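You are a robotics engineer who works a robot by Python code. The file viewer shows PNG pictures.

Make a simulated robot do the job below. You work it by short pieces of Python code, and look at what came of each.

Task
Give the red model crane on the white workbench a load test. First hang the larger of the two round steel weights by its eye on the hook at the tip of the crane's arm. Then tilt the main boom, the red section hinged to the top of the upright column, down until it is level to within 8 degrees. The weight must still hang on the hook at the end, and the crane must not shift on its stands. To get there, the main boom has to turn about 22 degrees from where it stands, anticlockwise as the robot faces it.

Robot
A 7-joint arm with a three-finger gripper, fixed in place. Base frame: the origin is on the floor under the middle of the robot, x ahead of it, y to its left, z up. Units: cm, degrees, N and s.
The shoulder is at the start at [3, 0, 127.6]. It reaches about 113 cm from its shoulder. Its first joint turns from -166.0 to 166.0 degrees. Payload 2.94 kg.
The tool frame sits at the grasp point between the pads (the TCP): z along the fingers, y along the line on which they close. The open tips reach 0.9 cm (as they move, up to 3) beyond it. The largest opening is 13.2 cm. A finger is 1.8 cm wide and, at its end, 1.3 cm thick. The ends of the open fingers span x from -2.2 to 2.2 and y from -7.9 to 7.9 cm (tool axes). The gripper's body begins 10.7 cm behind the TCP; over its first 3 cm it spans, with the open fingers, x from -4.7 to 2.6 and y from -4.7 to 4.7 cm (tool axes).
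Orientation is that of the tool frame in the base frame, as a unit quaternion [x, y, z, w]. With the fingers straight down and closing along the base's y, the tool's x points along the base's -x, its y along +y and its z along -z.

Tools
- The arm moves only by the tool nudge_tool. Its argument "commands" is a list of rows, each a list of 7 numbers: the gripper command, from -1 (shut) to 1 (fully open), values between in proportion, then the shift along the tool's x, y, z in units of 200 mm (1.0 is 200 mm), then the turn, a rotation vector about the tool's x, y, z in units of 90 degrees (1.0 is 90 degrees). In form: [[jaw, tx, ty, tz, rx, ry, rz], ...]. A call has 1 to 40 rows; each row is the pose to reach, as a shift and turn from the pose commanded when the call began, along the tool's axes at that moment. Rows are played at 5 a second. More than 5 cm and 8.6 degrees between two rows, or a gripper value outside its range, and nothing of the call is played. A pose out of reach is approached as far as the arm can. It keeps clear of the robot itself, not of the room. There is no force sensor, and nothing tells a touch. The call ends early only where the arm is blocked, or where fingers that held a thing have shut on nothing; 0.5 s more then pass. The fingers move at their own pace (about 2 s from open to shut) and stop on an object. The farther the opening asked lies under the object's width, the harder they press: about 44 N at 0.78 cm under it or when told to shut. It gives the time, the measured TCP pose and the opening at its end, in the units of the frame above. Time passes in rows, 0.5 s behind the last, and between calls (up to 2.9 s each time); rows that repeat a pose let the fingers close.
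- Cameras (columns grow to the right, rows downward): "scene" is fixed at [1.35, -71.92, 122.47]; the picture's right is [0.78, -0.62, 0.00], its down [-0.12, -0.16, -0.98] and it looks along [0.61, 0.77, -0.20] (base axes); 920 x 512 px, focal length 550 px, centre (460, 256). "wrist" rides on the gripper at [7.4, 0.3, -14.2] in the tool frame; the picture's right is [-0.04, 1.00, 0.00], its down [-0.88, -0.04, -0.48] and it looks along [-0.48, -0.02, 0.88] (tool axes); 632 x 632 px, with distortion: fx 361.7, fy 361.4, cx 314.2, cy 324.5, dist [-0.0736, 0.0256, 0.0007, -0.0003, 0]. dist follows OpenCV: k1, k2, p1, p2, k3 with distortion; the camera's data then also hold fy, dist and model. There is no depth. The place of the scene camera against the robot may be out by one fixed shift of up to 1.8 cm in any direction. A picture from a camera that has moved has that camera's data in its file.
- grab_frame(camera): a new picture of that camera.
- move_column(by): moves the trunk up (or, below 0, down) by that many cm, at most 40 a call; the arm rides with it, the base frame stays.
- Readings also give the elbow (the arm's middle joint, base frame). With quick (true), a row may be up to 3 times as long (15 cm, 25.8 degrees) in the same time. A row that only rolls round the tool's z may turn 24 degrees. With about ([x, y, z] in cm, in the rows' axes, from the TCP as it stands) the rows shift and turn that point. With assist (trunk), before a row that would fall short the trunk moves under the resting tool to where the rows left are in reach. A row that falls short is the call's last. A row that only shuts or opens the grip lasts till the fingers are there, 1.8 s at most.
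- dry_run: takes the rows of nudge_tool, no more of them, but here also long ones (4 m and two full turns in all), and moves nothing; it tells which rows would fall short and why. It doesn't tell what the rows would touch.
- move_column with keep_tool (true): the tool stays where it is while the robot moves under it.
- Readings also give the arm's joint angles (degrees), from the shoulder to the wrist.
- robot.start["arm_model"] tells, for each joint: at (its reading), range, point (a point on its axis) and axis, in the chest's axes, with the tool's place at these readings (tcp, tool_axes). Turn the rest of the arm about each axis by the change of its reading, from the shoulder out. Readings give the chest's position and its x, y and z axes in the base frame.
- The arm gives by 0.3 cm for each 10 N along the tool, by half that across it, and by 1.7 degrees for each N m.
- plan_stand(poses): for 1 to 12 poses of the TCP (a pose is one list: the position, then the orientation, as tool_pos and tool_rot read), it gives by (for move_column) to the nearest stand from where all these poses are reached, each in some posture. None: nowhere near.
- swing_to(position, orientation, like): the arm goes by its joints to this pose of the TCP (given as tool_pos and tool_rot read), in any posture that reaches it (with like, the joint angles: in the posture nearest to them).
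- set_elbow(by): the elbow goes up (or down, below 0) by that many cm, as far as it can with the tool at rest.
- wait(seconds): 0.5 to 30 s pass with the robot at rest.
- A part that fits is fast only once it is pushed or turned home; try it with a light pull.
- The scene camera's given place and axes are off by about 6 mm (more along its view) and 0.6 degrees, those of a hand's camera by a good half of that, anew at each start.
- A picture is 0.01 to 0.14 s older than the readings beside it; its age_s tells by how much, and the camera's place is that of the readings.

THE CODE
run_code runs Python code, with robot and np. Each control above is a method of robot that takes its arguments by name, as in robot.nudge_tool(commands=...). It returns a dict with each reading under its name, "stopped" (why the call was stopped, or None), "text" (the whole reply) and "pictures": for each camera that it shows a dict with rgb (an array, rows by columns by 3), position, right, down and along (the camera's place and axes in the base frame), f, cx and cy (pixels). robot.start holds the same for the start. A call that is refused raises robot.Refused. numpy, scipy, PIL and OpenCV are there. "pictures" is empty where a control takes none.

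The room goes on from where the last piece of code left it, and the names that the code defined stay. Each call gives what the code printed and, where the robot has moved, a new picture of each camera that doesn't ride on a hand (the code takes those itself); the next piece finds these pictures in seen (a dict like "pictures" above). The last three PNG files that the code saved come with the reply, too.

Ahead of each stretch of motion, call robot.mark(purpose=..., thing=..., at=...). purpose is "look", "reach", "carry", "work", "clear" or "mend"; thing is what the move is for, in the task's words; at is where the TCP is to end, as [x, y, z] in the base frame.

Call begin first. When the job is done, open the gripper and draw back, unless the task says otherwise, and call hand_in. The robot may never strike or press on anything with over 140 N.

Request:
begin()

```text
The code runs in /workdir/runs/start0.
clock: 0.0
tool_pos: [56.89, 15.67, 133.45]
tool_rot: [0.0, 1.0, -0.001, 0.0]
grip_width: 13.21
joint angles: [-16.1, 10.7, 6.8, 90.8, 0.0, 71.5, 16.1]
elbow: [17.42, 4.08, 169.63]
trunk travel left (down, up): [-33.9, 20.1]
chest position: [0.53, 0.18, 127.41]
chest axes: [[1.0, 0.0002, -0.0041], [-0.0002, 1.0, -0.002], [0.0041, 0.002, 1.0]]
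at 0 s; pictures: scene
```

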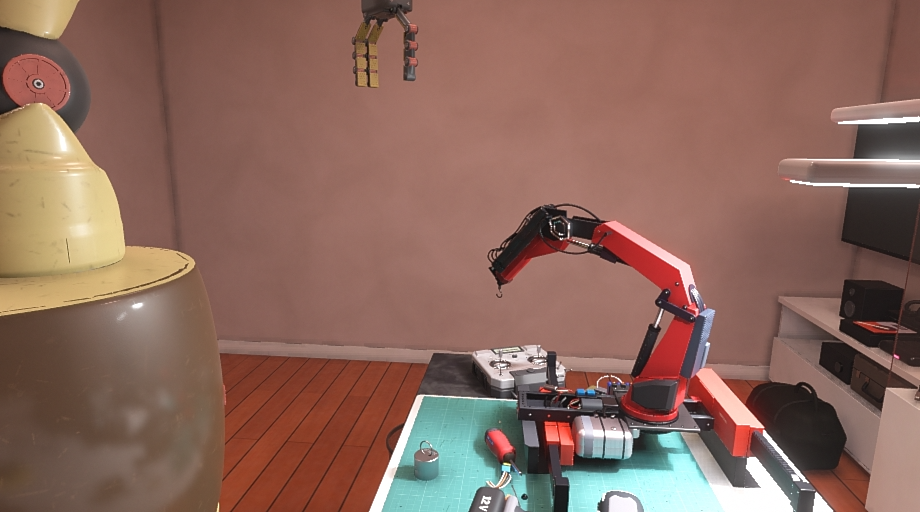

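```python
from PIL import Image
import cv2
print(robot.start.keys())
print(robot.start['arm_model'])
s=robot.grab_frame(camera='scene'); w=robot.grab_frame(camera='wrist')
print(s['text']); print(w['text'])
S0=s['pictures']['scene']; W0=w['pictures']['wrist']
print({k:v for k,v in S0.items() if k!='rgb'}); print({k:v for k,v in W0.items() if k!='rgb'})
Image.fromarray(S0['rgb']).resize((1840,1024),Image.LANCZOS).save('s0.png')
Image.fromarray(W0['rgb']).resize((1264,1264),Image.LANCZOS).save('w0.png')
```

```text
dict_keys(['stopped', 'text', 'clock', 'tool_pos', 'tool_rot', 'grip_width', 'joint angles', 'elbow', 'trunk travel left (down, up)', 'chest position', 'chest axes', 'pictures', 'arm_model'])
{'at': [-16.06, 10.73, 6.75, 90.82, 0.0, 71.51, 16.05], 'range': [[-164.0, 164.0], [-84.0, 118.0], [-26.0, 95.0], [2.0, 147.0], [-164.0, 164.0], [-115.0, 115.0], [-172.0, 172.0]], 'point': [[2.55, -0.22, -17.68], [2.47, -0.25, 0.12], [6.38, 0.86, 22.11], [16.56, 3.77, 42.23], [29.87, 7.6, 42.09], [55.52, 14.99, 33.4], [55.57, 15.01, 26.4]], 'axis': [[0.0041, 0.002, -1.0], [-0.2767, 0.961, 0.0008], [-0.2767, 0.961, 0.0008], [-0.2767, 0.961, 0.0008], [0.9136, 0.2633, -0.3098], [-0.2767, 0.961, 0.0008], [0.0072, 0.0029, -1.0]], 'slides': [False, False, False, False, False, False, False], 'tcp': [55.71, 15.07, 6.6], 'tool_axes': [[-1.0, -0.0002, -0.0073], [-0.0002, 1.0, 0.0029], [0.0072, 0.0029, -1.0]]}
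taken
taken
{'position': array([  1.35, -71.92, 122.47]), 'right': array([ 0.7844, -0.6202,  0.    ]), 'down': array([-0.1239, -0.1567, -0.9799]), 'along': array([ 0.6077,  0.7686, -0.1997]), 'f': 550.5, 'cx': 460.0, 'cy': 256.0, 'age_s': 0.097}
{'position': array([ 49.58,  15.98, 147.66]), 'right': array([ 4.330e-02,  9.991e-01, -7.000e-04]), 'down': array([ 0.8794, -0.0378,  0.4745]), 'along': array([ 0.4741, -0.0211, -0.8803]), 'f': 361.7, 'cx': 314.2, 'cy': 324.5, 'fy': 361.4, 'dist': array([-0.0736,  0.0256,  0.0007, -0.0003,  0.    ]), 'model': 'radial', 'age_s': 0.038}
at 0 s; pictures: s0.png, w0.png
```

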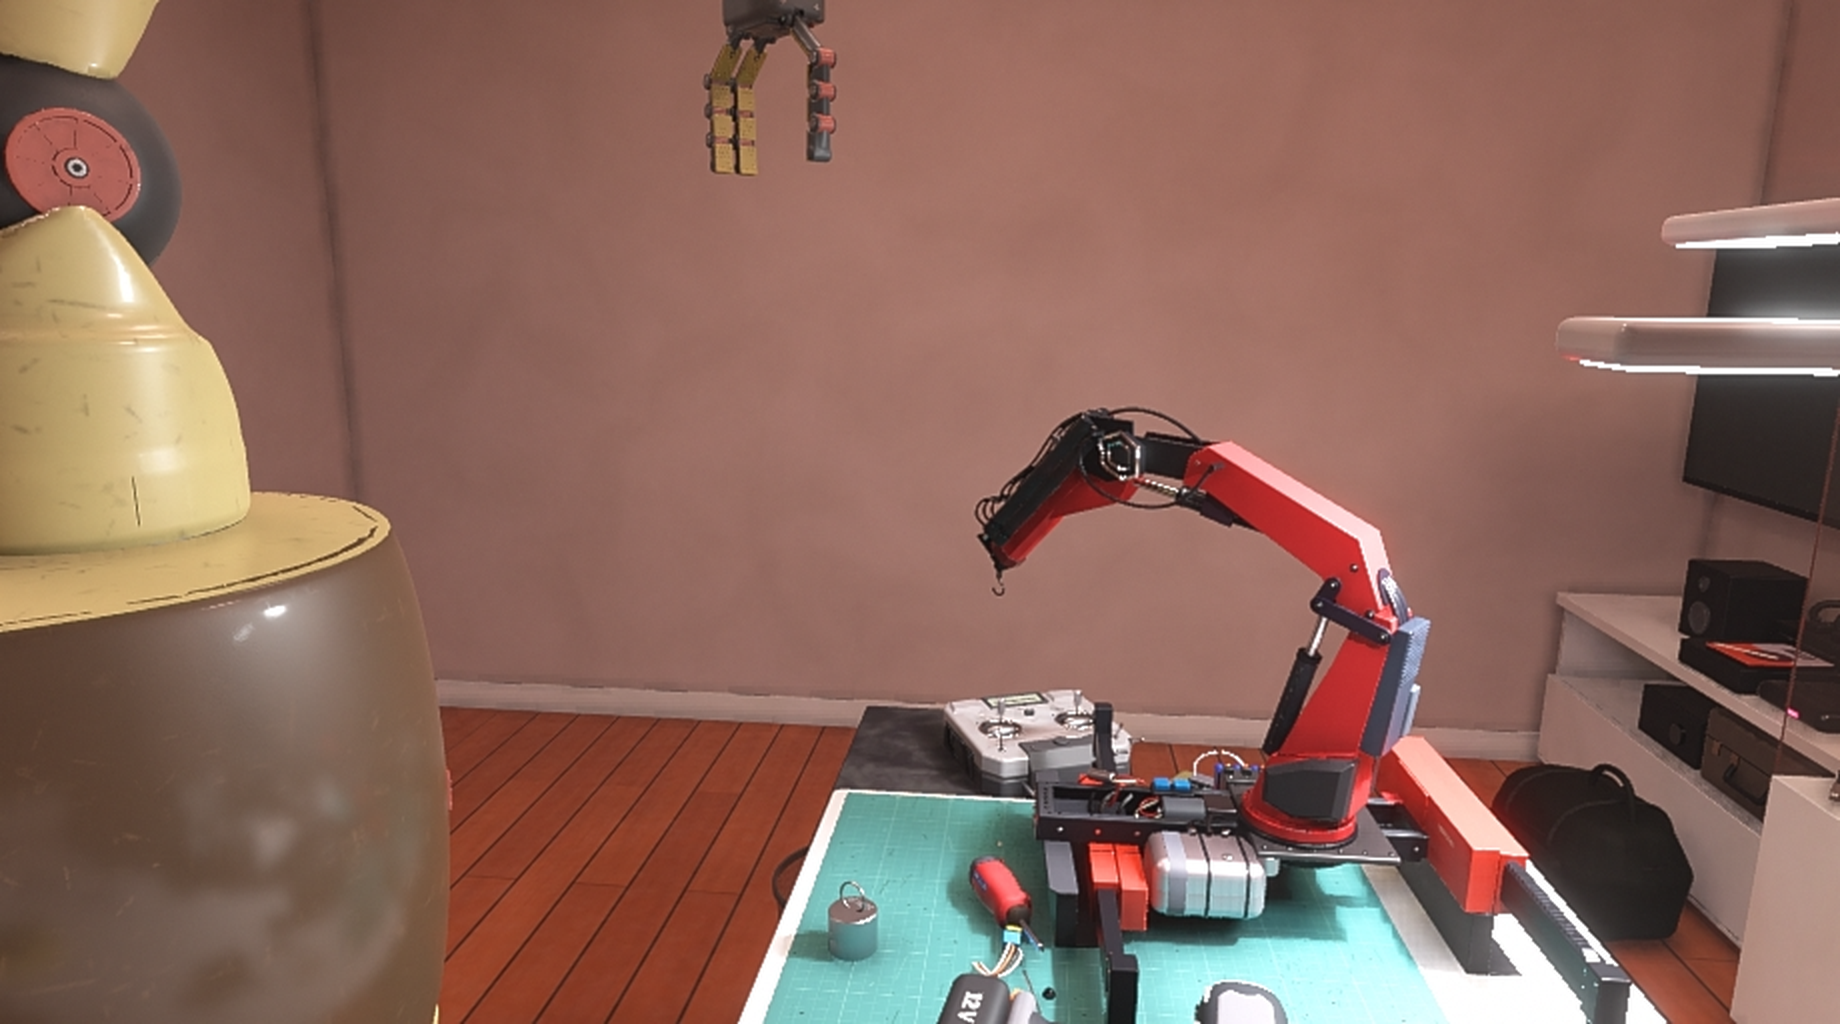

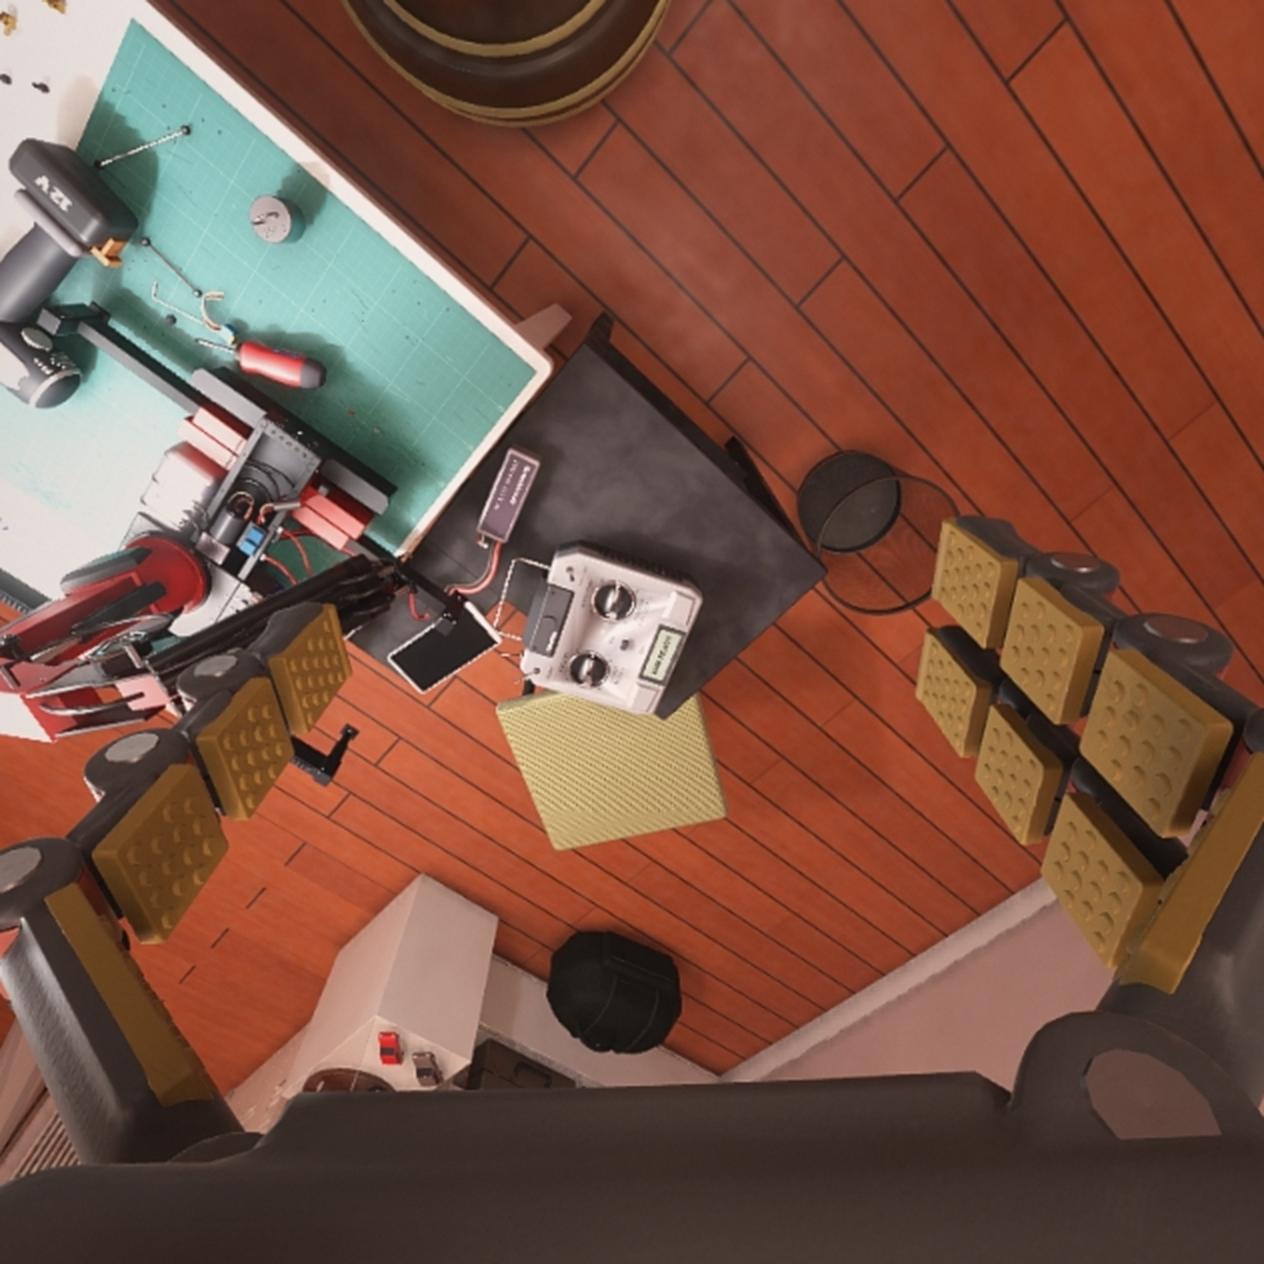

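```python
from scipy.spatial.transform import Rotation as R
def ray(P,u,v):
    if 'dist' in P:
        K=np.array([[P['f'],0,P['cx']],[0,P['fy'],P['cy']],[0,0,1]])
        x,y=cv2.undistortPoints(np.array([[[u,v]]],float),K,np.array(P['dist']))[0,0]
    else:
        x=(u-P['cx'])/P['f']; y=(v-P['cy'])/P['f']
    d=P['right']*x+P['down']*y+P['along']
    return np.array(P['position'],float),d/np.linalg.norm(d)
def proj(P,X):
    d=np.array(X,float)-P['position']
    c=np.array([d@P['right'],d@P['down'],d@P['along']])
    if 'dist' in P:
        K=np.array([[P['f'],0,P['cx']],[0,P['fy'],P['cy']],[0,0,1]])
        return cv2.projectPoints(c.reshape(1,3),np.zeros(3),np.zeros(3),K,np.array(P['dist']))[0][0,0]
    return np.array([P['cx']+P['f']*c[0]/c[2],P['cy']+P['f']*c[1]/c[2]])
def tri(*obs):
    A=np.zeros((3,3));b=np.zeros(3);rs=[]
    for P,u,v in obs:
        o,d=ray(P,u,v);M=np.eye(3)-np.outer(d,d);A+=M;b+=M@o;rs.append((o,M))
    X=np.linalg.solve(A,b)
    return X.round(2),[round(float(np.linalg.norm(M@(X-o))),2) for o,M in rs]
def onz(P,u,v,z):
    o,d=ray(P,u,v);return (o+d*(z-o[2])/d[2]).round(2)
def crop(P,x0,y0,x1,y1,name,k=None,grid=True):
    im=P['rgb'][y0:y1,x0:x1]
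    if k is None: k=int(1200/max(x1-x0,y1-y0))
    im=cv2.resize(im,None,fx=k,fy=k,interpolation=cv2.INTER_CUBIC).copy()
    if grid:
        st=10 if max(x1-x0,y1-y0)<=160 else (20 if max(x1-x0,y1-y0)<330 else 50)
        for x in range(-(-x0//st)*st,x1,st):
            X=int((x-x0+.5)*k);cv2.line(im,(X,0),(X,12),(0,255,255),1);cv2.putText(im,str(x),(X-14,26),0,.45,(0,255,255),1)
            for y in range(-(-y0//st)*st,y1,st):
                cv2.circle(im,(X,int((y-y0+.5)*k)),1,(0,255,255),-1)
        for y in range(-(-y0//st)*st,y1,st):
            Y=int((y-y0+.5)*k);cv2.line(im,(0,Y),(12,Y),(0,255,255),1);cv2.putText(im,str(y),(14,Y+5),0,.45,(0,255,255),1)
    Image.fromarray(im).save(name)
crop(S0,395,425,465,495,'a.png');crop(W0,105,80,170,145,'b.png');crop(S0,470,240,540,310,'c.png')
print(tri((S0,426,454),(W0,135,110)))
```

```text
(array([ 43.15, -13.25,  79.03]), [1.31, 1.31])
at 0 s; pictures: a.png, b.png, c.png
```

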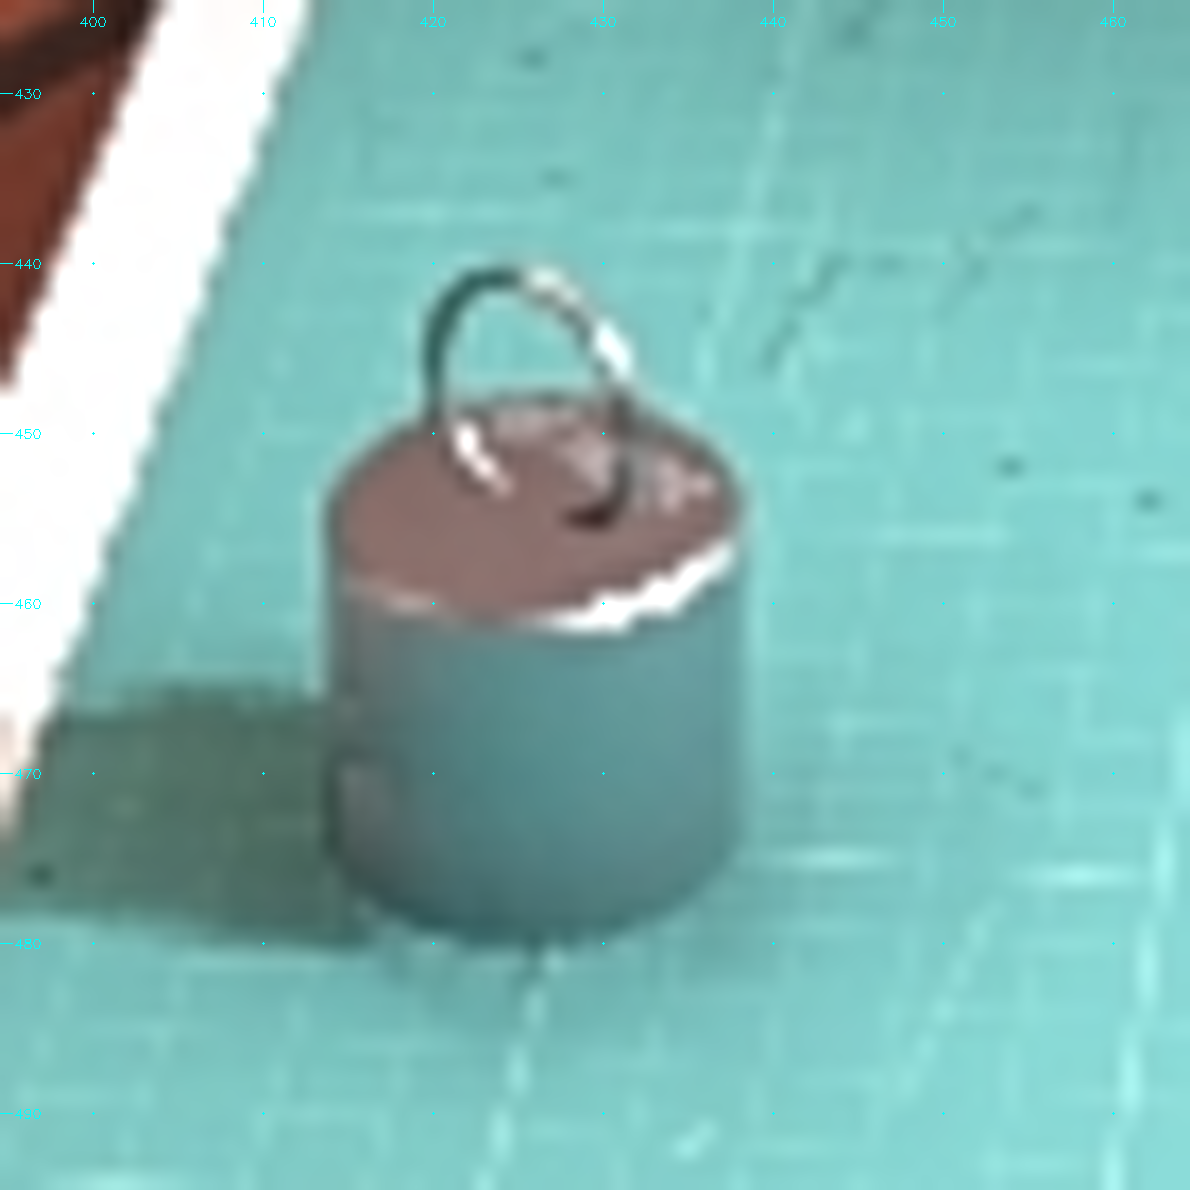

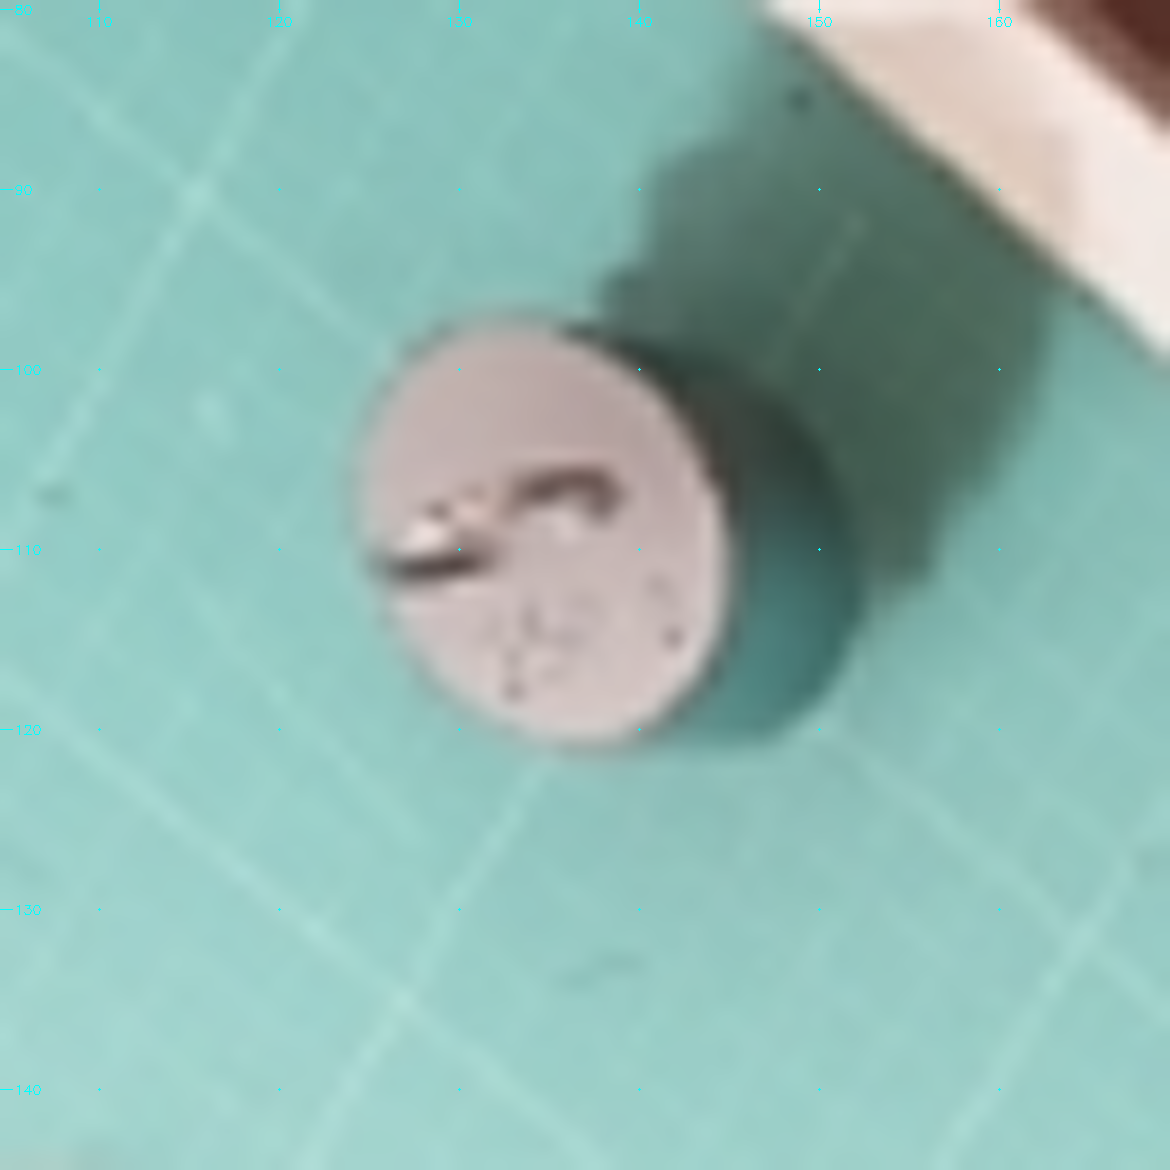

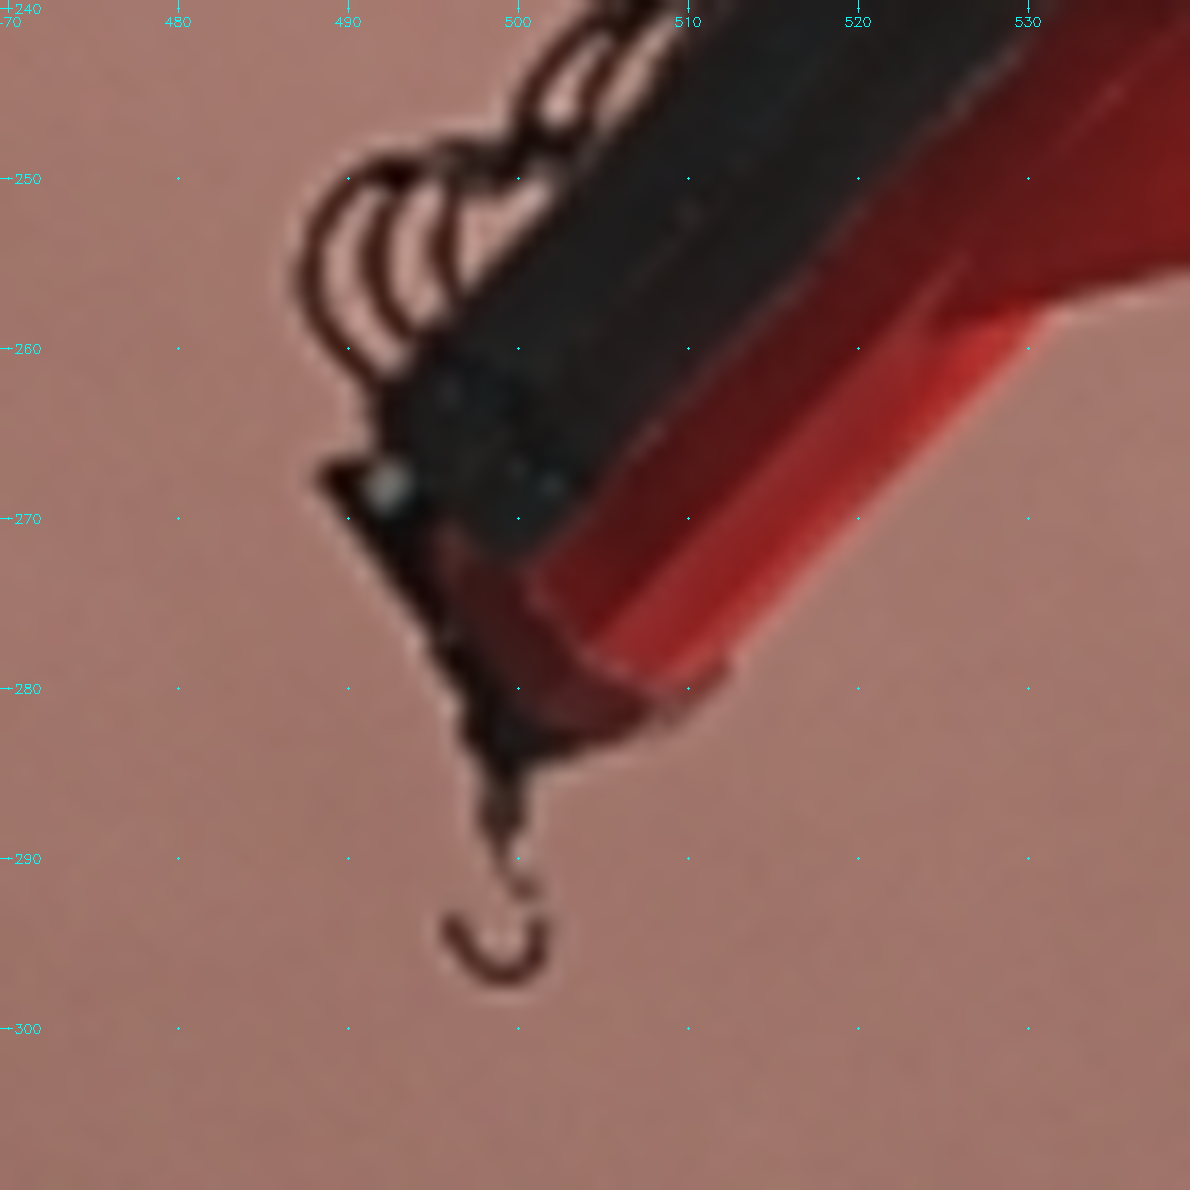

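```python
crop(W0,0,0,220,220,'a.png',6);crop(W0,0,170,260,400,'b.png',5);crop(S0,470,190,830,512,'c.png',4)
```

```text
at 0 s; pictures: a.png, b.png, c.png
```

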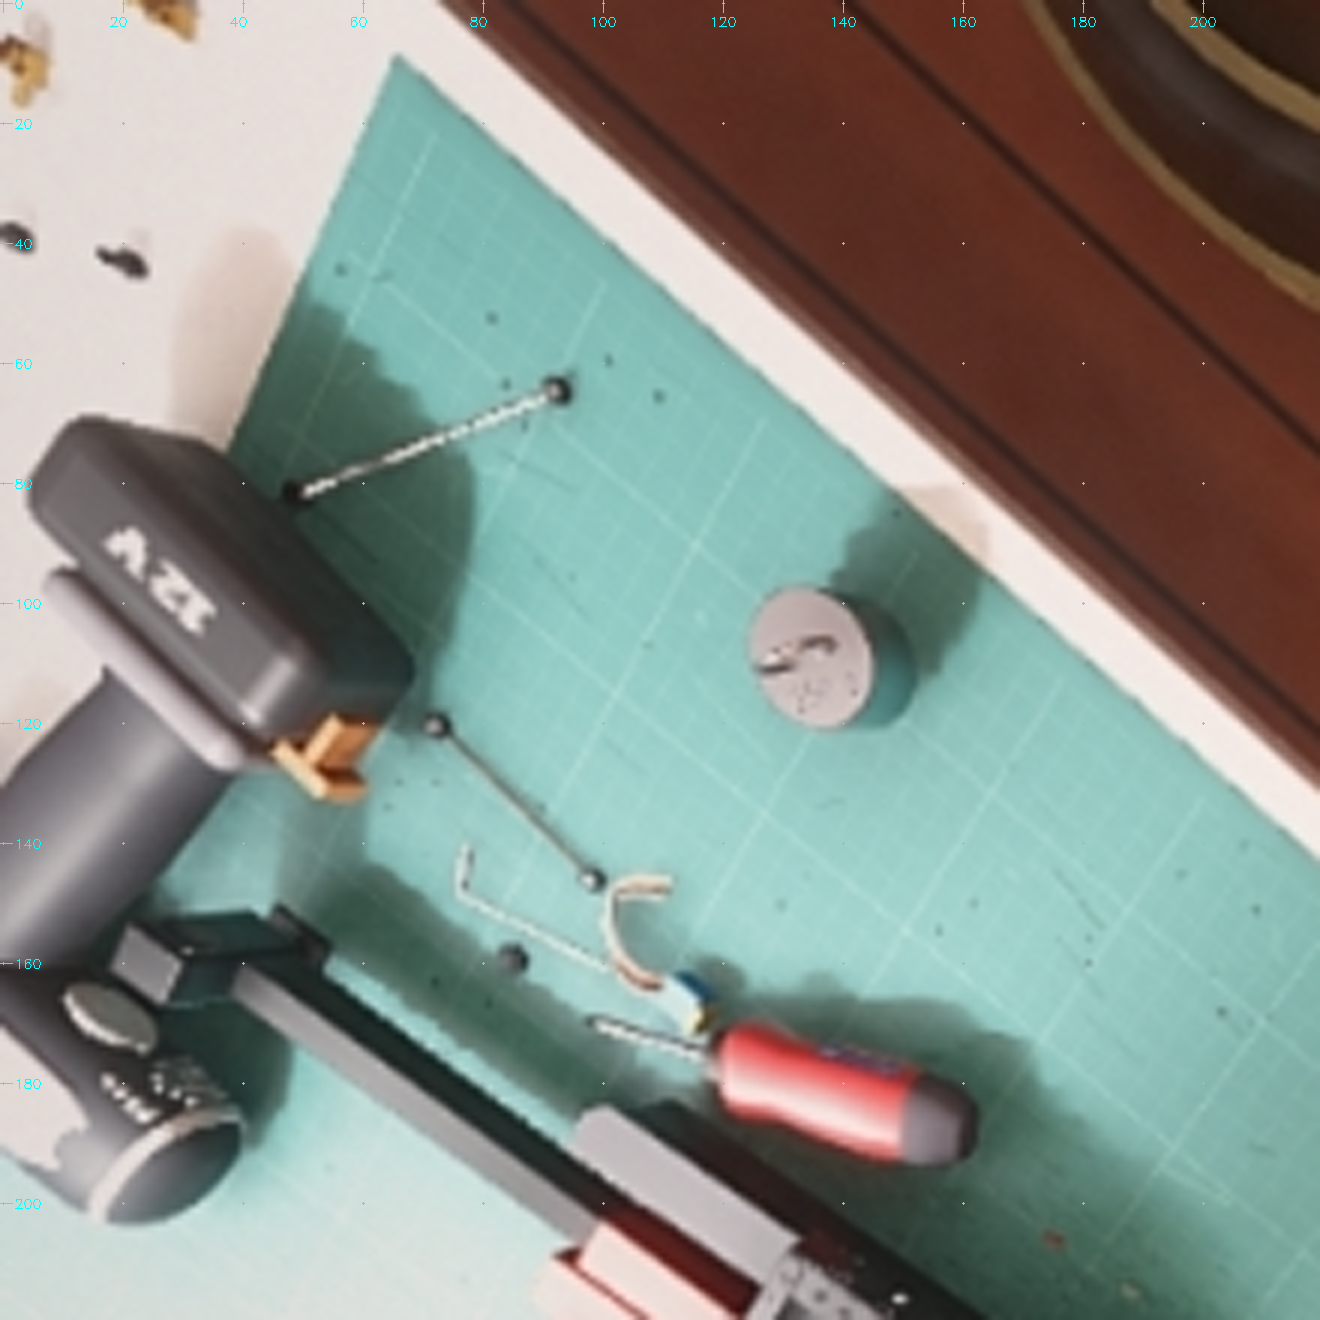

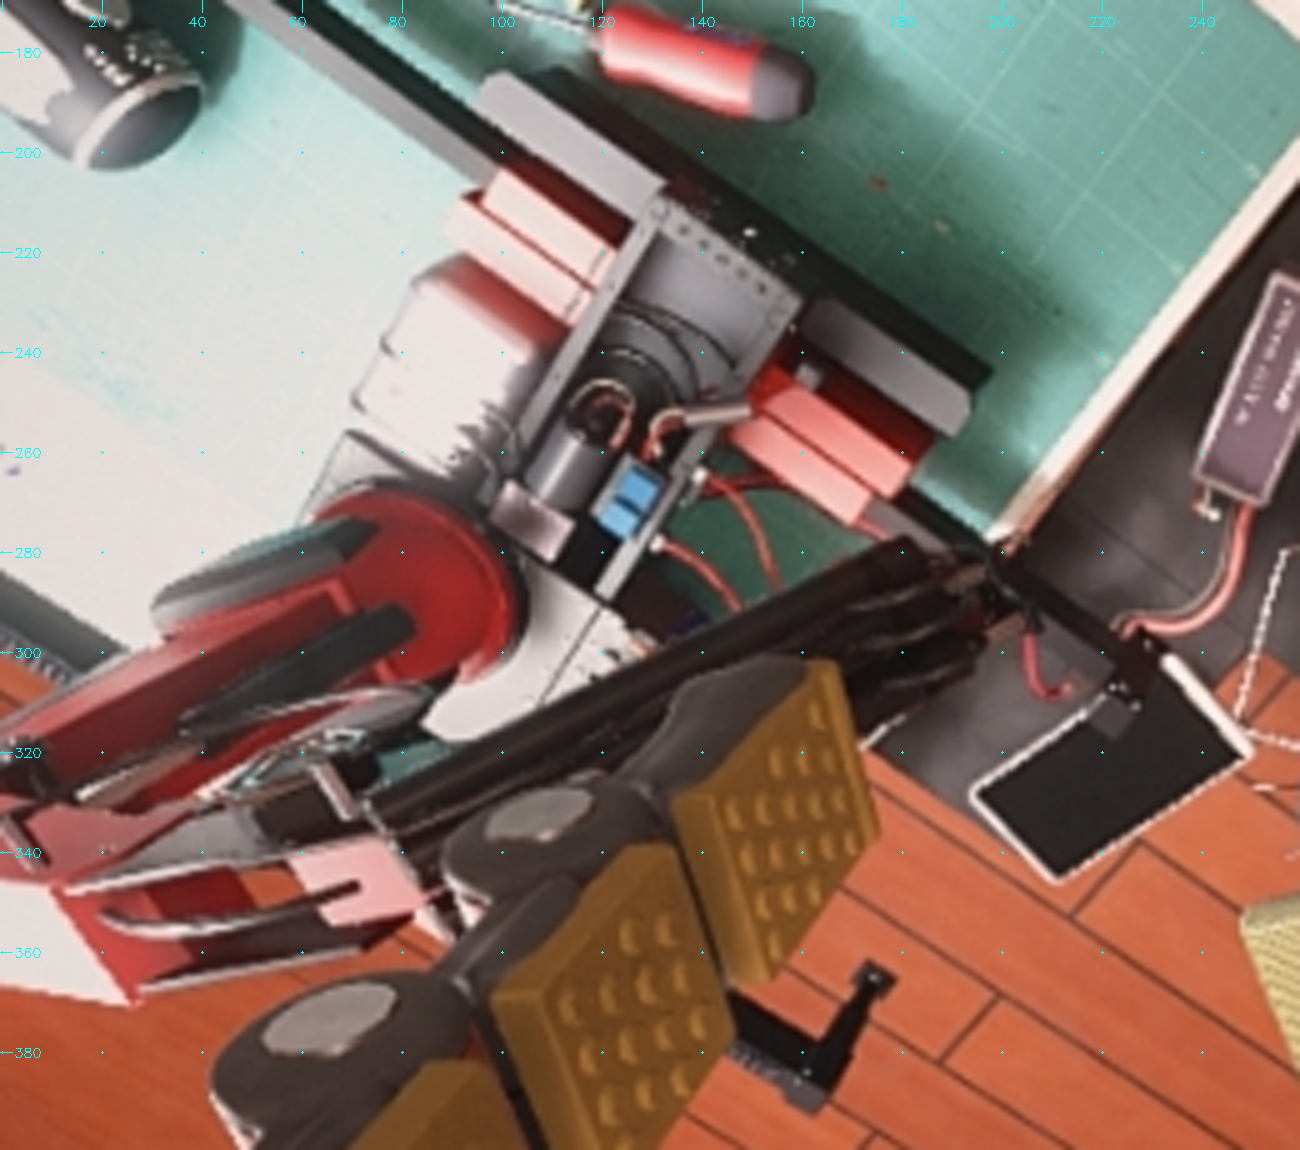

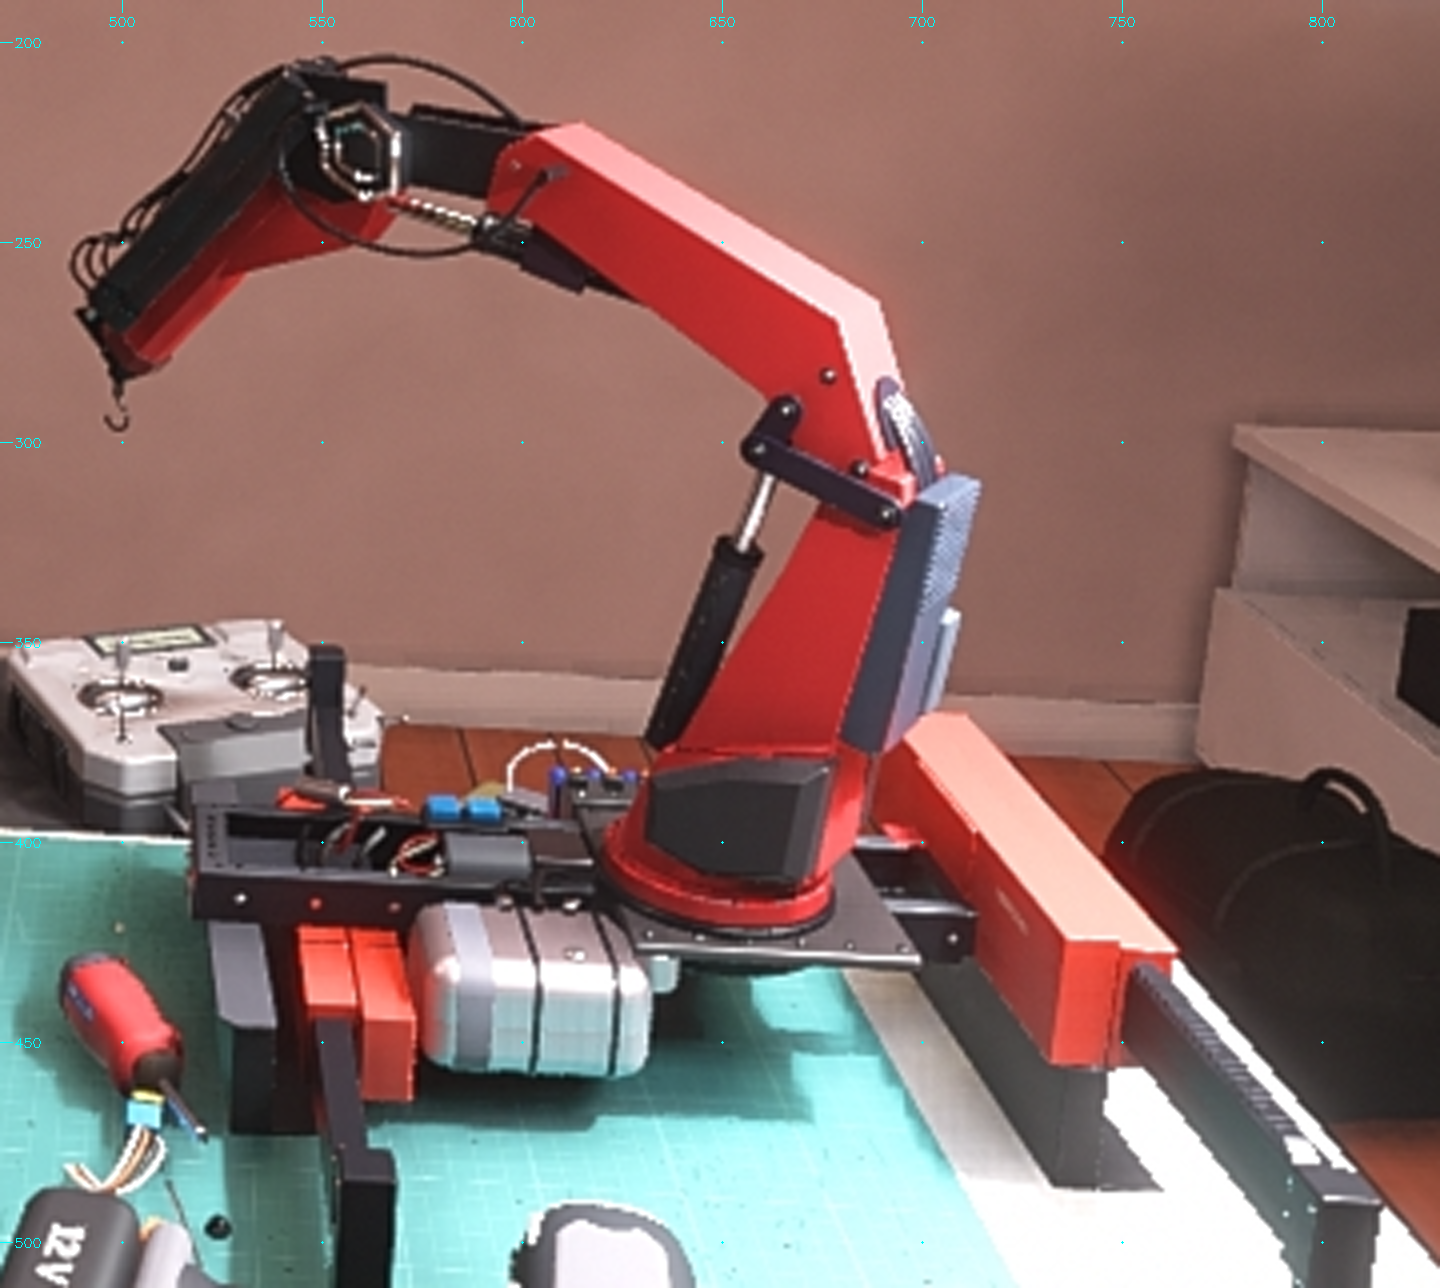

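```python
pts={'wtop':((425.8,454.5),(134.7,109.3)),'ball':((524,496),(84.7,159.3)),'sdtip':((520.5,473),(98.5,170)),'chassis':((518,406),(131.5,208)),
'boomA':((603,223),(10,348)),'boomB':((615,220.5),(26,370)),'stab':((561,481),(24,160)),'spot':((499.3,421),(188,214.7)),'matc':((424,396.5),(268,185)),'tip':((489,267),(198,285)),'stab2':((551,352),(222,313)),'blue':((586,390),(125.5,270))}
for k,(a,b) in pts.items(): print(k,tri((S0,*a),(W0,*b)))
T=np.array(robot.start['tool_pos'])
for d in [(0,-7.25,-.9),(1.3,7.25,-.9),(-1.3,7.25,-.9)]: print(d,proj(S0,T+d))
crop(S0,335,0,435,100,'a.png')
```

```text
wtop (array([ 43.06, -13.3 ,  79.  ]), [1.29, 1.29])
ball (array([ 50.32, -25.86,  76.27]), [1.28, 1.28])
sdtip (array([ 52.28, -23.12,  77.53]), [1.25, 1.25])
chassis (array([ 58.58, -15.96,  82.95]), [1.25, 1.25])
boomA (array([ 69.8 , -21.15, 111.51]), [0.98, 0.98])
boomB (array([ 73.2 , -20.7 , 111.48]), [0.87, 0.87])
stab (array([ 49.62, -32.69,  82.47]), [1.26, 1.26])
spot (array([61.55, -8.53, 76.24]), [1.24, 1.24])
matc (array([56.94,  7.47, 75.9 ]), [1.19, 1.19])
tip (array([ 6.6370e+01, -1.0000e-02,  1.0138e+02]), [1.35, 1.35])
stab2 (array([79.91, -3.19, 82.84]), [1.21, 1.21])
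blue (array([ 69.8 , -19.82,  83.82]), [1.06, 1.06])
(0, -7.25, -0.9) [423.13065822  83.18514888]
(1.3, 7.25, -0.9) [385.66993971  90.0433247 ]
(-1.3, 7.25, -0.9) [373.72731159  89.22596538]
at 0 s; pictures: a.png
```

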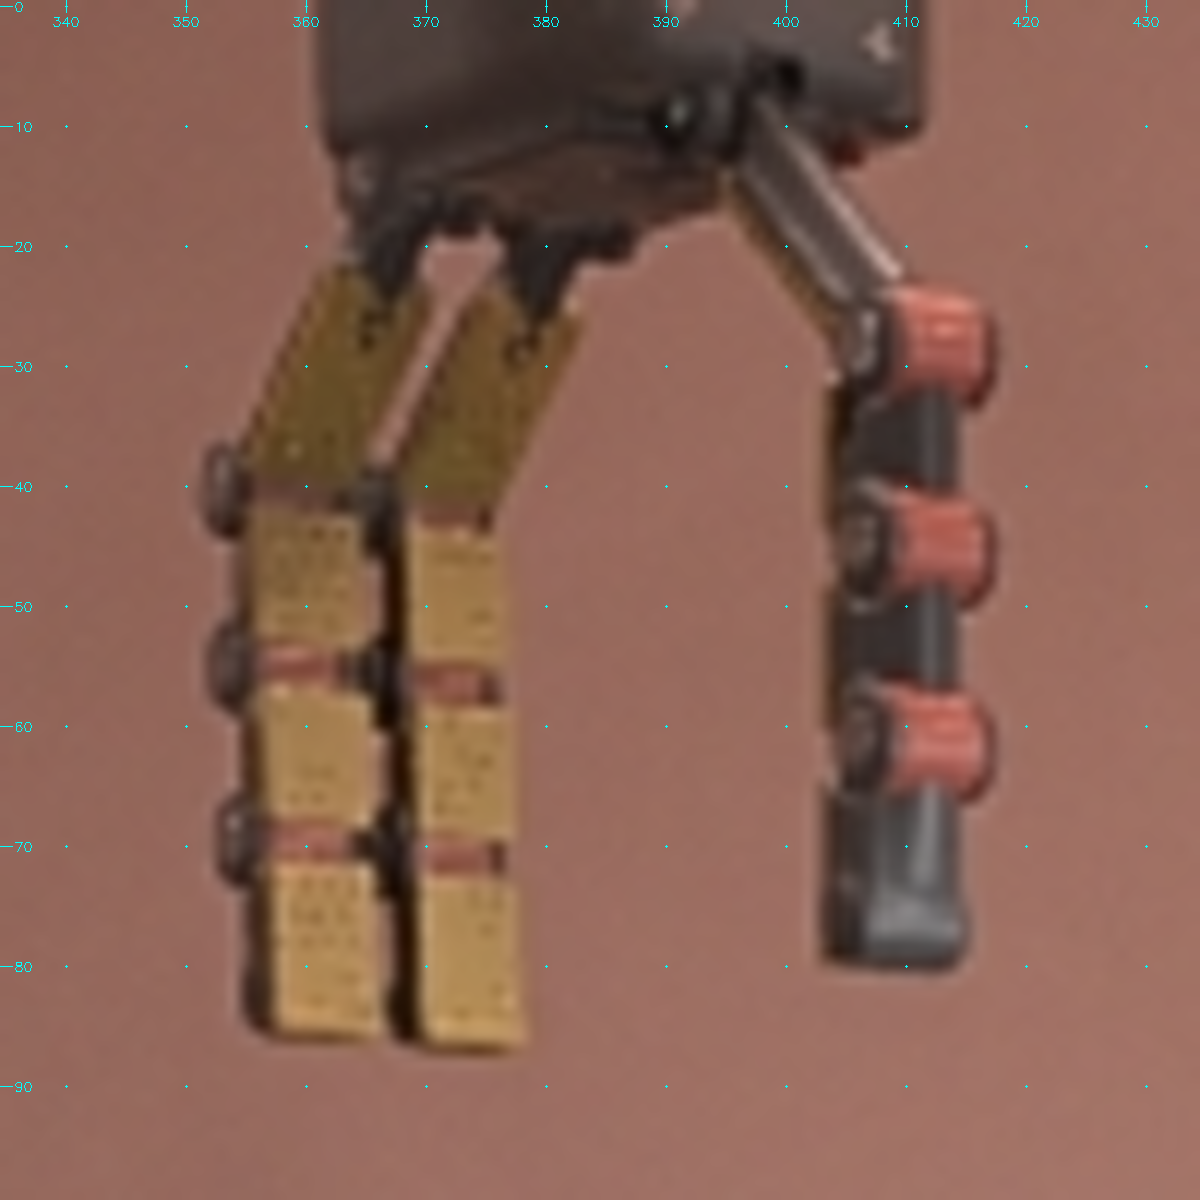

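```python
from scipy.optimize import least_squares
AM=robot.start['arm_model']
q0=np.array(AM['at']);rng=np.array(AM['range']);AP=np.array(AM['point']);AX=np.array(AM['axis']);AX/=np.linalg.norm(AX,axis=1)[:,None]
CP=np.array(robot.start['chest position']);CA=np.array(robot.start['chest axes']).T
def fk(q,dz=0):
    Rm=np.eye(3);t=np.zeros(3);ps=[]
    for i in range(7):
        ps.append(Rm@AP[i]+t)
        Ri=R.from_rotvec(AX[i]*np.radians(q[i]-q0[i])).as_matrix()
        t=t+Rm@(AP[i]-Ri@AP[i]);Rm=Rm@Ri
    p=Rm@np.array(AM['tcp'])+t
    o=CP+[0,0,dz]
    return o+CA@p,R.from_matrix(CA@Rm@np.array(AM['tool_axes']).T),np.array([o+CA@x for x in ps])
def ori(az,p,roll=0):
    a=np.array([np.cos(np.radians(az)),np.sin(np.radians(az)),0]);up=np.array([0,0,1.]);p=np.radians(p)
    z=np.cos(p)*a-np.sin(p)*up;x=np.sin(p)*a+np.cos(p)*up
    return R.from_matrix(np.c_[x,np.cross(z,x),z])*R.from_euler('z',roll,degrees=True)
def ik(p,r,qi,dz=0):
    def f(q):
        a,b,_=fk(q,dz);return np.r_[a-p,np.degrees((b*r.inv()).as_rotvec())*.5,(q-qi)*.002]
    s=least_squares(f,np.clip(qi,rng[:,0]+.1,rng[:,1]-.1),bounds=(rng[:,0],rng[:,1]))
    return s.x,np.linalg.norm(s.fun[:6])
print(fk(q0))
np.set_printoptions(suppress=True,precision=2,linewidth=160)
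for nm,p,azs in [('grasp',[43,-14,79],[22,0,-23,-45,-68,-90,-113]),('hang',[67,0,93],[16,-6,-29,-52,-74,-96,-119])]:
    for az in azs:
        for qi in ([0,30,30,90,90,60,-90],[0,30,30,90,-90,60,90],[0,30,30,90,-90,60,-90],[0,30,30,90,60,-60,120],[0,30,30,90,-60,-60,-120]):
            q,e=ik(np.array(p,float),ori(az,30),np.array(qi,float))
            if e<.3: print(nm,az,q.round(0),fk(q)[2][5].round(0),fk(q)[2][3].round(0))
```

```text
(array([ 56.264046,  15.274342, 133.751449]), Rotation.from_matrix(array([[-9.99994960e-01, -4.02787668e-04,  3.14920342e-03],
                            [-3.99949764e-04,  9.99999513e-01,  9.01727813e-04],
                            [-3.14956509e-03,  9.00463746e-04, -9.99994635e-01]])), array([[ 3.00755600e+00, -7.48500000e-02,  1.09719985e+02],
       [ 3.00054200e+00, -6.92660000e-02,  1.27520373e+02],
       [ 7.00047900e+00,  1.08549600e+00,  1.49492122e+02],
       [ 1.72623890e+01,  4.03777200e+00,  1.69564564e+02],
       [ 3.05710490e+01,  7.87015400e+00,  1.69362333e+02],
       [ 5.61839420e+01,  1.52479040e+01,  1.60552388e+02],
       [ 5.62052380e+01,  1.52539140e+01,  1.53552143e+02]]))
grasp 22 [ 51.  57.  41. 103. 117.  68. -22.] [ 21. -23.  92.] [ 28. -31. 132.]
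grasp 22 [ 51.  59.  38. 105. -63. -68. 157.] [ 21. -23.  92.] [ 29. -32. 132.]
grasp 0 [ 40.  55.  51. 104. 146.  84. -19.] [ 20. -14.  92.] [ 33. -25. 130.]
grasp 0 [ 40.  54.  52. 103. -34. -84. 162.] [ 20. -14.  92.] [ 33. -25. 130.]
grasp -45 [  -6.   46.   63.   94.   44.  -76. -162.] [27.  2. 92.] [ 39.   4. 132.]
grasp -45 [  -6.   56.   48.  104. -137.   79.   22.] [27.  2. 92.] [ 42.   4. 131.]
grasp -45 [  -6.   39.   72.   88. -135.   73.   16.] [27.  2. 92.] [ 36.   3. 133.]
grasp -45 [  -6.   56.   48.  104.   43.  -79. -158.] [27.  2. 92.] [ 42.   4. 131.]
grasp -68 [ -14.   55.   42.   99.   73.  -64. -162.] [34.  8. 92.] [ 42.   9. 133.]
grasp -68 [ -14.   58.   38.  102. -108.   64.   19.] [34.  8. 92.] [ 43.  10. 133.]
grasp -68 [ -14.   39.   70.   80. -103.   62.    9.] [34.  8. 92.] [ 36.   8. 134.]
grasp -68 [ -14.   60.   34.  104.   72.  -64. -160.] [34.  8. 92.] [ 43.  10. 133.]
grasp -90 [-13.  38.  74.  62. -74.  61.  -6.] [43.  9. 92.] [ 35.   7. 133.]
grasp -90 [-13.  61.  31.  96. -81.  59.   8.] [43.  9. 92.] [ 44.   9. 134.]
grasp -90 [-13.  46.  57.  77. -77.  60.   0.] [43.  9. 92.] [ 39.   8. 134.]
grasp -90 [-13.  36.  78.  59. 107. -62. 172.] [43.  9. 92.] [ 34.   7. 133.]
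grasp -90 [ -13.   63.   26.   98.   99.  -59. -171.] [43.  9. 92.] [ 44.  10. 134.]
grasp -113 [ -9.  51.  54.  65. -54.  66. -10.] [52.  7. 92.] [ 41.   6. 132.]
grasp -113 [ -9.  64.  26.  86. -56.  62.  -4.] [52.  7. 92.] [ 45.   6. 133.]
grasp -113 [ -9.  55.  44.  73. -55.  64.  -7.] [52.  7. 92.] [ 42.   6. 133.]
grasp -113 [ -9.  54.  46.  71. 125. -65. 172.] [52.  7. 92.] [ 42.   6. 133.]
hang 16 [  9.  38.  36. 104. 155.  58.   1.] [ 45.  -6. 106.] [ 39.  -6. 147.]
hang 16 [   9.   14.   75.   77.  -29.  -47. -172.] [ 45.  -6. 106.] [ 31.  -4. 145.]
hang -29 [ -15.    5.   95.   54. -120.   44.  -26.] [ 47.  11. 106.] [ 26.   6. 142.]
hang -29 [ -15.   41.   31.  102. -134.   56.   -4.] [ 47.  11. 106.] [ 39.   9. 147.]
hang -29 [ -15.   28.   55.   86. -131.   52.  -10.] [ 47.  11. 106.] [ 35.   8. 146.]
hang -29 [-15.  31.  49.  91.  48. -53. 172.] [ 47.  11. 106.] [ 36.   9. 146.]
hang -52 [-20.  25.  70.  60. -91.  56. -30.] [ 53.  18. 106.] [ 32.  11. 142.]
hang -52 [ -20.   48.   23.   95. -100.   57.  -16.] [ 53.  18. 106.] [ 40.  14. 146.]
hang -52 [-20.  36.  47.  78. -96.  56. -21.] [ 53.  18. 106.] [ 37.  12. 144.]
hang -52 [-20.  40.  39.  84.  82. -56. 161.] [ 53.  18. 106.] [ 38.  13. 145.]
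hang -74 [-21.  44.  45.  62. -70.  67. -32.] [ 61.  22. 106.] [ 38.  14. 140.]
hang -74 [-21.  56.  19.  82. -72.  65. -27.] [ 61.  22. 106.] [ 41.  15. 142.]
hang -74 [-21.  48.  35.  70. -71.  66. -30.] [ 61.  22. 106.] [ 40.  14. 141.]
hang -74 [-21.  50.  30.  74. 109. -66. 151.] [ 61.  22. 106.] [ 40.  14. 142.]
hang -96 [-19.  59.  26.  57. -53.  80. -34.] [ 69.  23. 106.] [ 43.  14. 137.]
hang -96 [-19.  65.  14.  66. -53.  79. -32.] [ 69.  23. 106.] [ 44.  14. 138.]
hang -96 [-19.  60.  24.  59. -53.  80. -34.] [ 69.  23. 106.] [ 43.  14. 137.]
hang -96 [-19.  61.  21.  61. 127. -80. 147.] [ 69.  23. 106.] [ 43.  14. 137.]
hang -119 [-15.  75.  12.  45. -39.  97. -33.] [ 78.  20. 106.] [ 46.  11. 130.]
hang -119 [-15.  77.   7.  48. -39.  97. -33.] [ 78.  20. 106.] [ 46.  12. 131.]
hang -119 [-15.  75.  12.  44. -39.  97. -33.] [ 78.  20. 106.] [ 46.  11. 130.]
hang -119 [-15.  75.  11.  45. 141. -97. 147.] [ 78.  20. 106.] [ 46.  11. 130.]
at 0 s; pictures: none, as the robot has not moved
```

```python
from scipy.spatial.transform import Slerp
from scipy.interpolate import CubicSpline
cmd={'p':np.array(robot.start['tool_pos'],float),'r':R.from_quat(robot.start['tool_rot']),'g':1.0}
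def jaw(w): return float(np.clip(w/13.2*2-1,-1,1))
def rows_for(poses):
    out=[]
    for p,r,g in poses:
        out.append([float(g)]+list(cmd['r'].inv().apply(np.array(p)-cmd['p'])/20)+list(np.degrees((cmd['r'].inv()*r).as_rotvec())/90))
    return [[float(x) for x in r] for r in out]
def line(p,r=None,g=None,v=3.5,w=7,n=None,via=None):
    p=np.array(p,float);r=cmd['r'] if r is None else r;g=cmd['g'] if g is None else g
    ctrl=[cmd['p']]+[np.array(x,float) for x in (via or [])]+[p]
    def bez(s):
        c=list(ctrl)
        while len(c)>1: c=[a+(b-a)*s for a,b in zip(c[:-1],c[1:])]
        return c[0]
    ss=np.linspace(0,1,200);B=np.array([bez(s) for s in ss]);L=np.r_[0,np.cumsum(np.linalg.norm(np.diff(B,axis=0),axis=1))]
    ang=np.degrees((cmd['r'].inv()*r).magnitude())
    if n is None: n=max(2,int(np.ceil(1.5*max(L[-1]/v,ang/w))))
    sl=Slerp([0,1],R.concatenate([cmd['r'],r]));out=[]
    for i in range(1,n+1):
        t=i/n;s=min(1,3*t*t-2*t**3)
        u=np.interp(s*L[-1],L,ss) if L[-1]>1e-6 else s
        out.append((bez(u),sl(s),cmd['g']+(g-cmd['g'])*s))
    return out
LOG=[]
def play(poses,**k):
    res=robot.nudge_tool(commands=rows_for(poses),**k)
    cmd['p'],cmd['r'],cmd['g']=np.array(poses[-1][0]),poses[-1][1],poses[-1][2]
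    print(res['text']);print('stopped',res['stopped'],'err',np.array(res['tool_pos'])-cmd['p'],np.degrees((R.from_quat(res['tool_rot'])*cmd['r'].inv()).as_rotvec()))
    LOG.append(res);return res
def dry(poses): print(robot.dry_run(commands=rows_for(poses))['text'])
def snap(c,n=1):
    Ps=[robot.grab_frame(camera=c)['pictures'][c] for _ in range(n)]
    P=dict(Ps[-1]);P['rgb']=np.mean([x['rgb'] for x in Ps],axis=0).round().astype(np.uint8);return P
path=line([50,3,108],ori(-113,30),jaw(8),v=4,w=8)
print(len(path));dr=robot.dry_run(commands=rows_for(path));print(dr)
```

```text
17
{'stopped': None, 'text': 'every row is in reach', 'every row is in reach': '', 'pictures': {}}
at 0 s; pictures: scene
```

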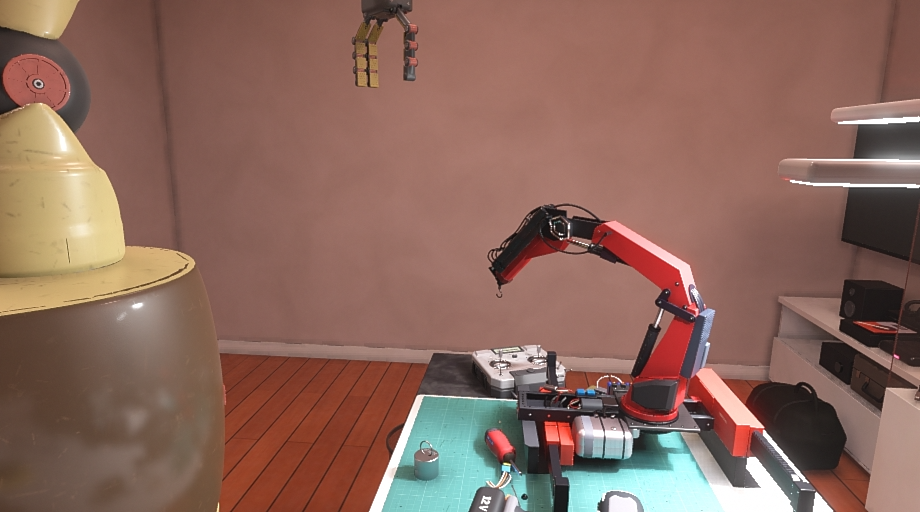

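```python
S0=snap('scene',4)
robot.mark(purpose='reach',thing='larger steel weight',at=[50,3,108])
play(path)
W1=snap('wrist',3);S1=snap('scene',3)
crop(W1,0,0,632,632,'a.png',2)
```

```text
clock: 4.5
tool_pos: [49.91, 2.83, 108.15]
tool_rot: [-0.478, 0.722, -0.276, -0.417]
grip_width: 8.04
joint angles: [-23.4, 36.9, 19.4, 90.9, -36.9, 85.2, -21.9]
elbow: [34.47, 13.6, 154.46]
joints allow a turn about the tool's z of: [190.0, -150.0]
trunk travel left (down, up): [-33.9, 20.1]
chest position: [0.64, 0.28, 127.48]
chest axes: [[1.0, 0.0, -0.0051], [0.0, 1.0, -0.0026], [0.0051, 0.0026, 1.0]]
stopped None err [-0.09 -0.17  0.15] [-0.01  0.01  0.01]
at 4 s; pictures: scene, a.png
```

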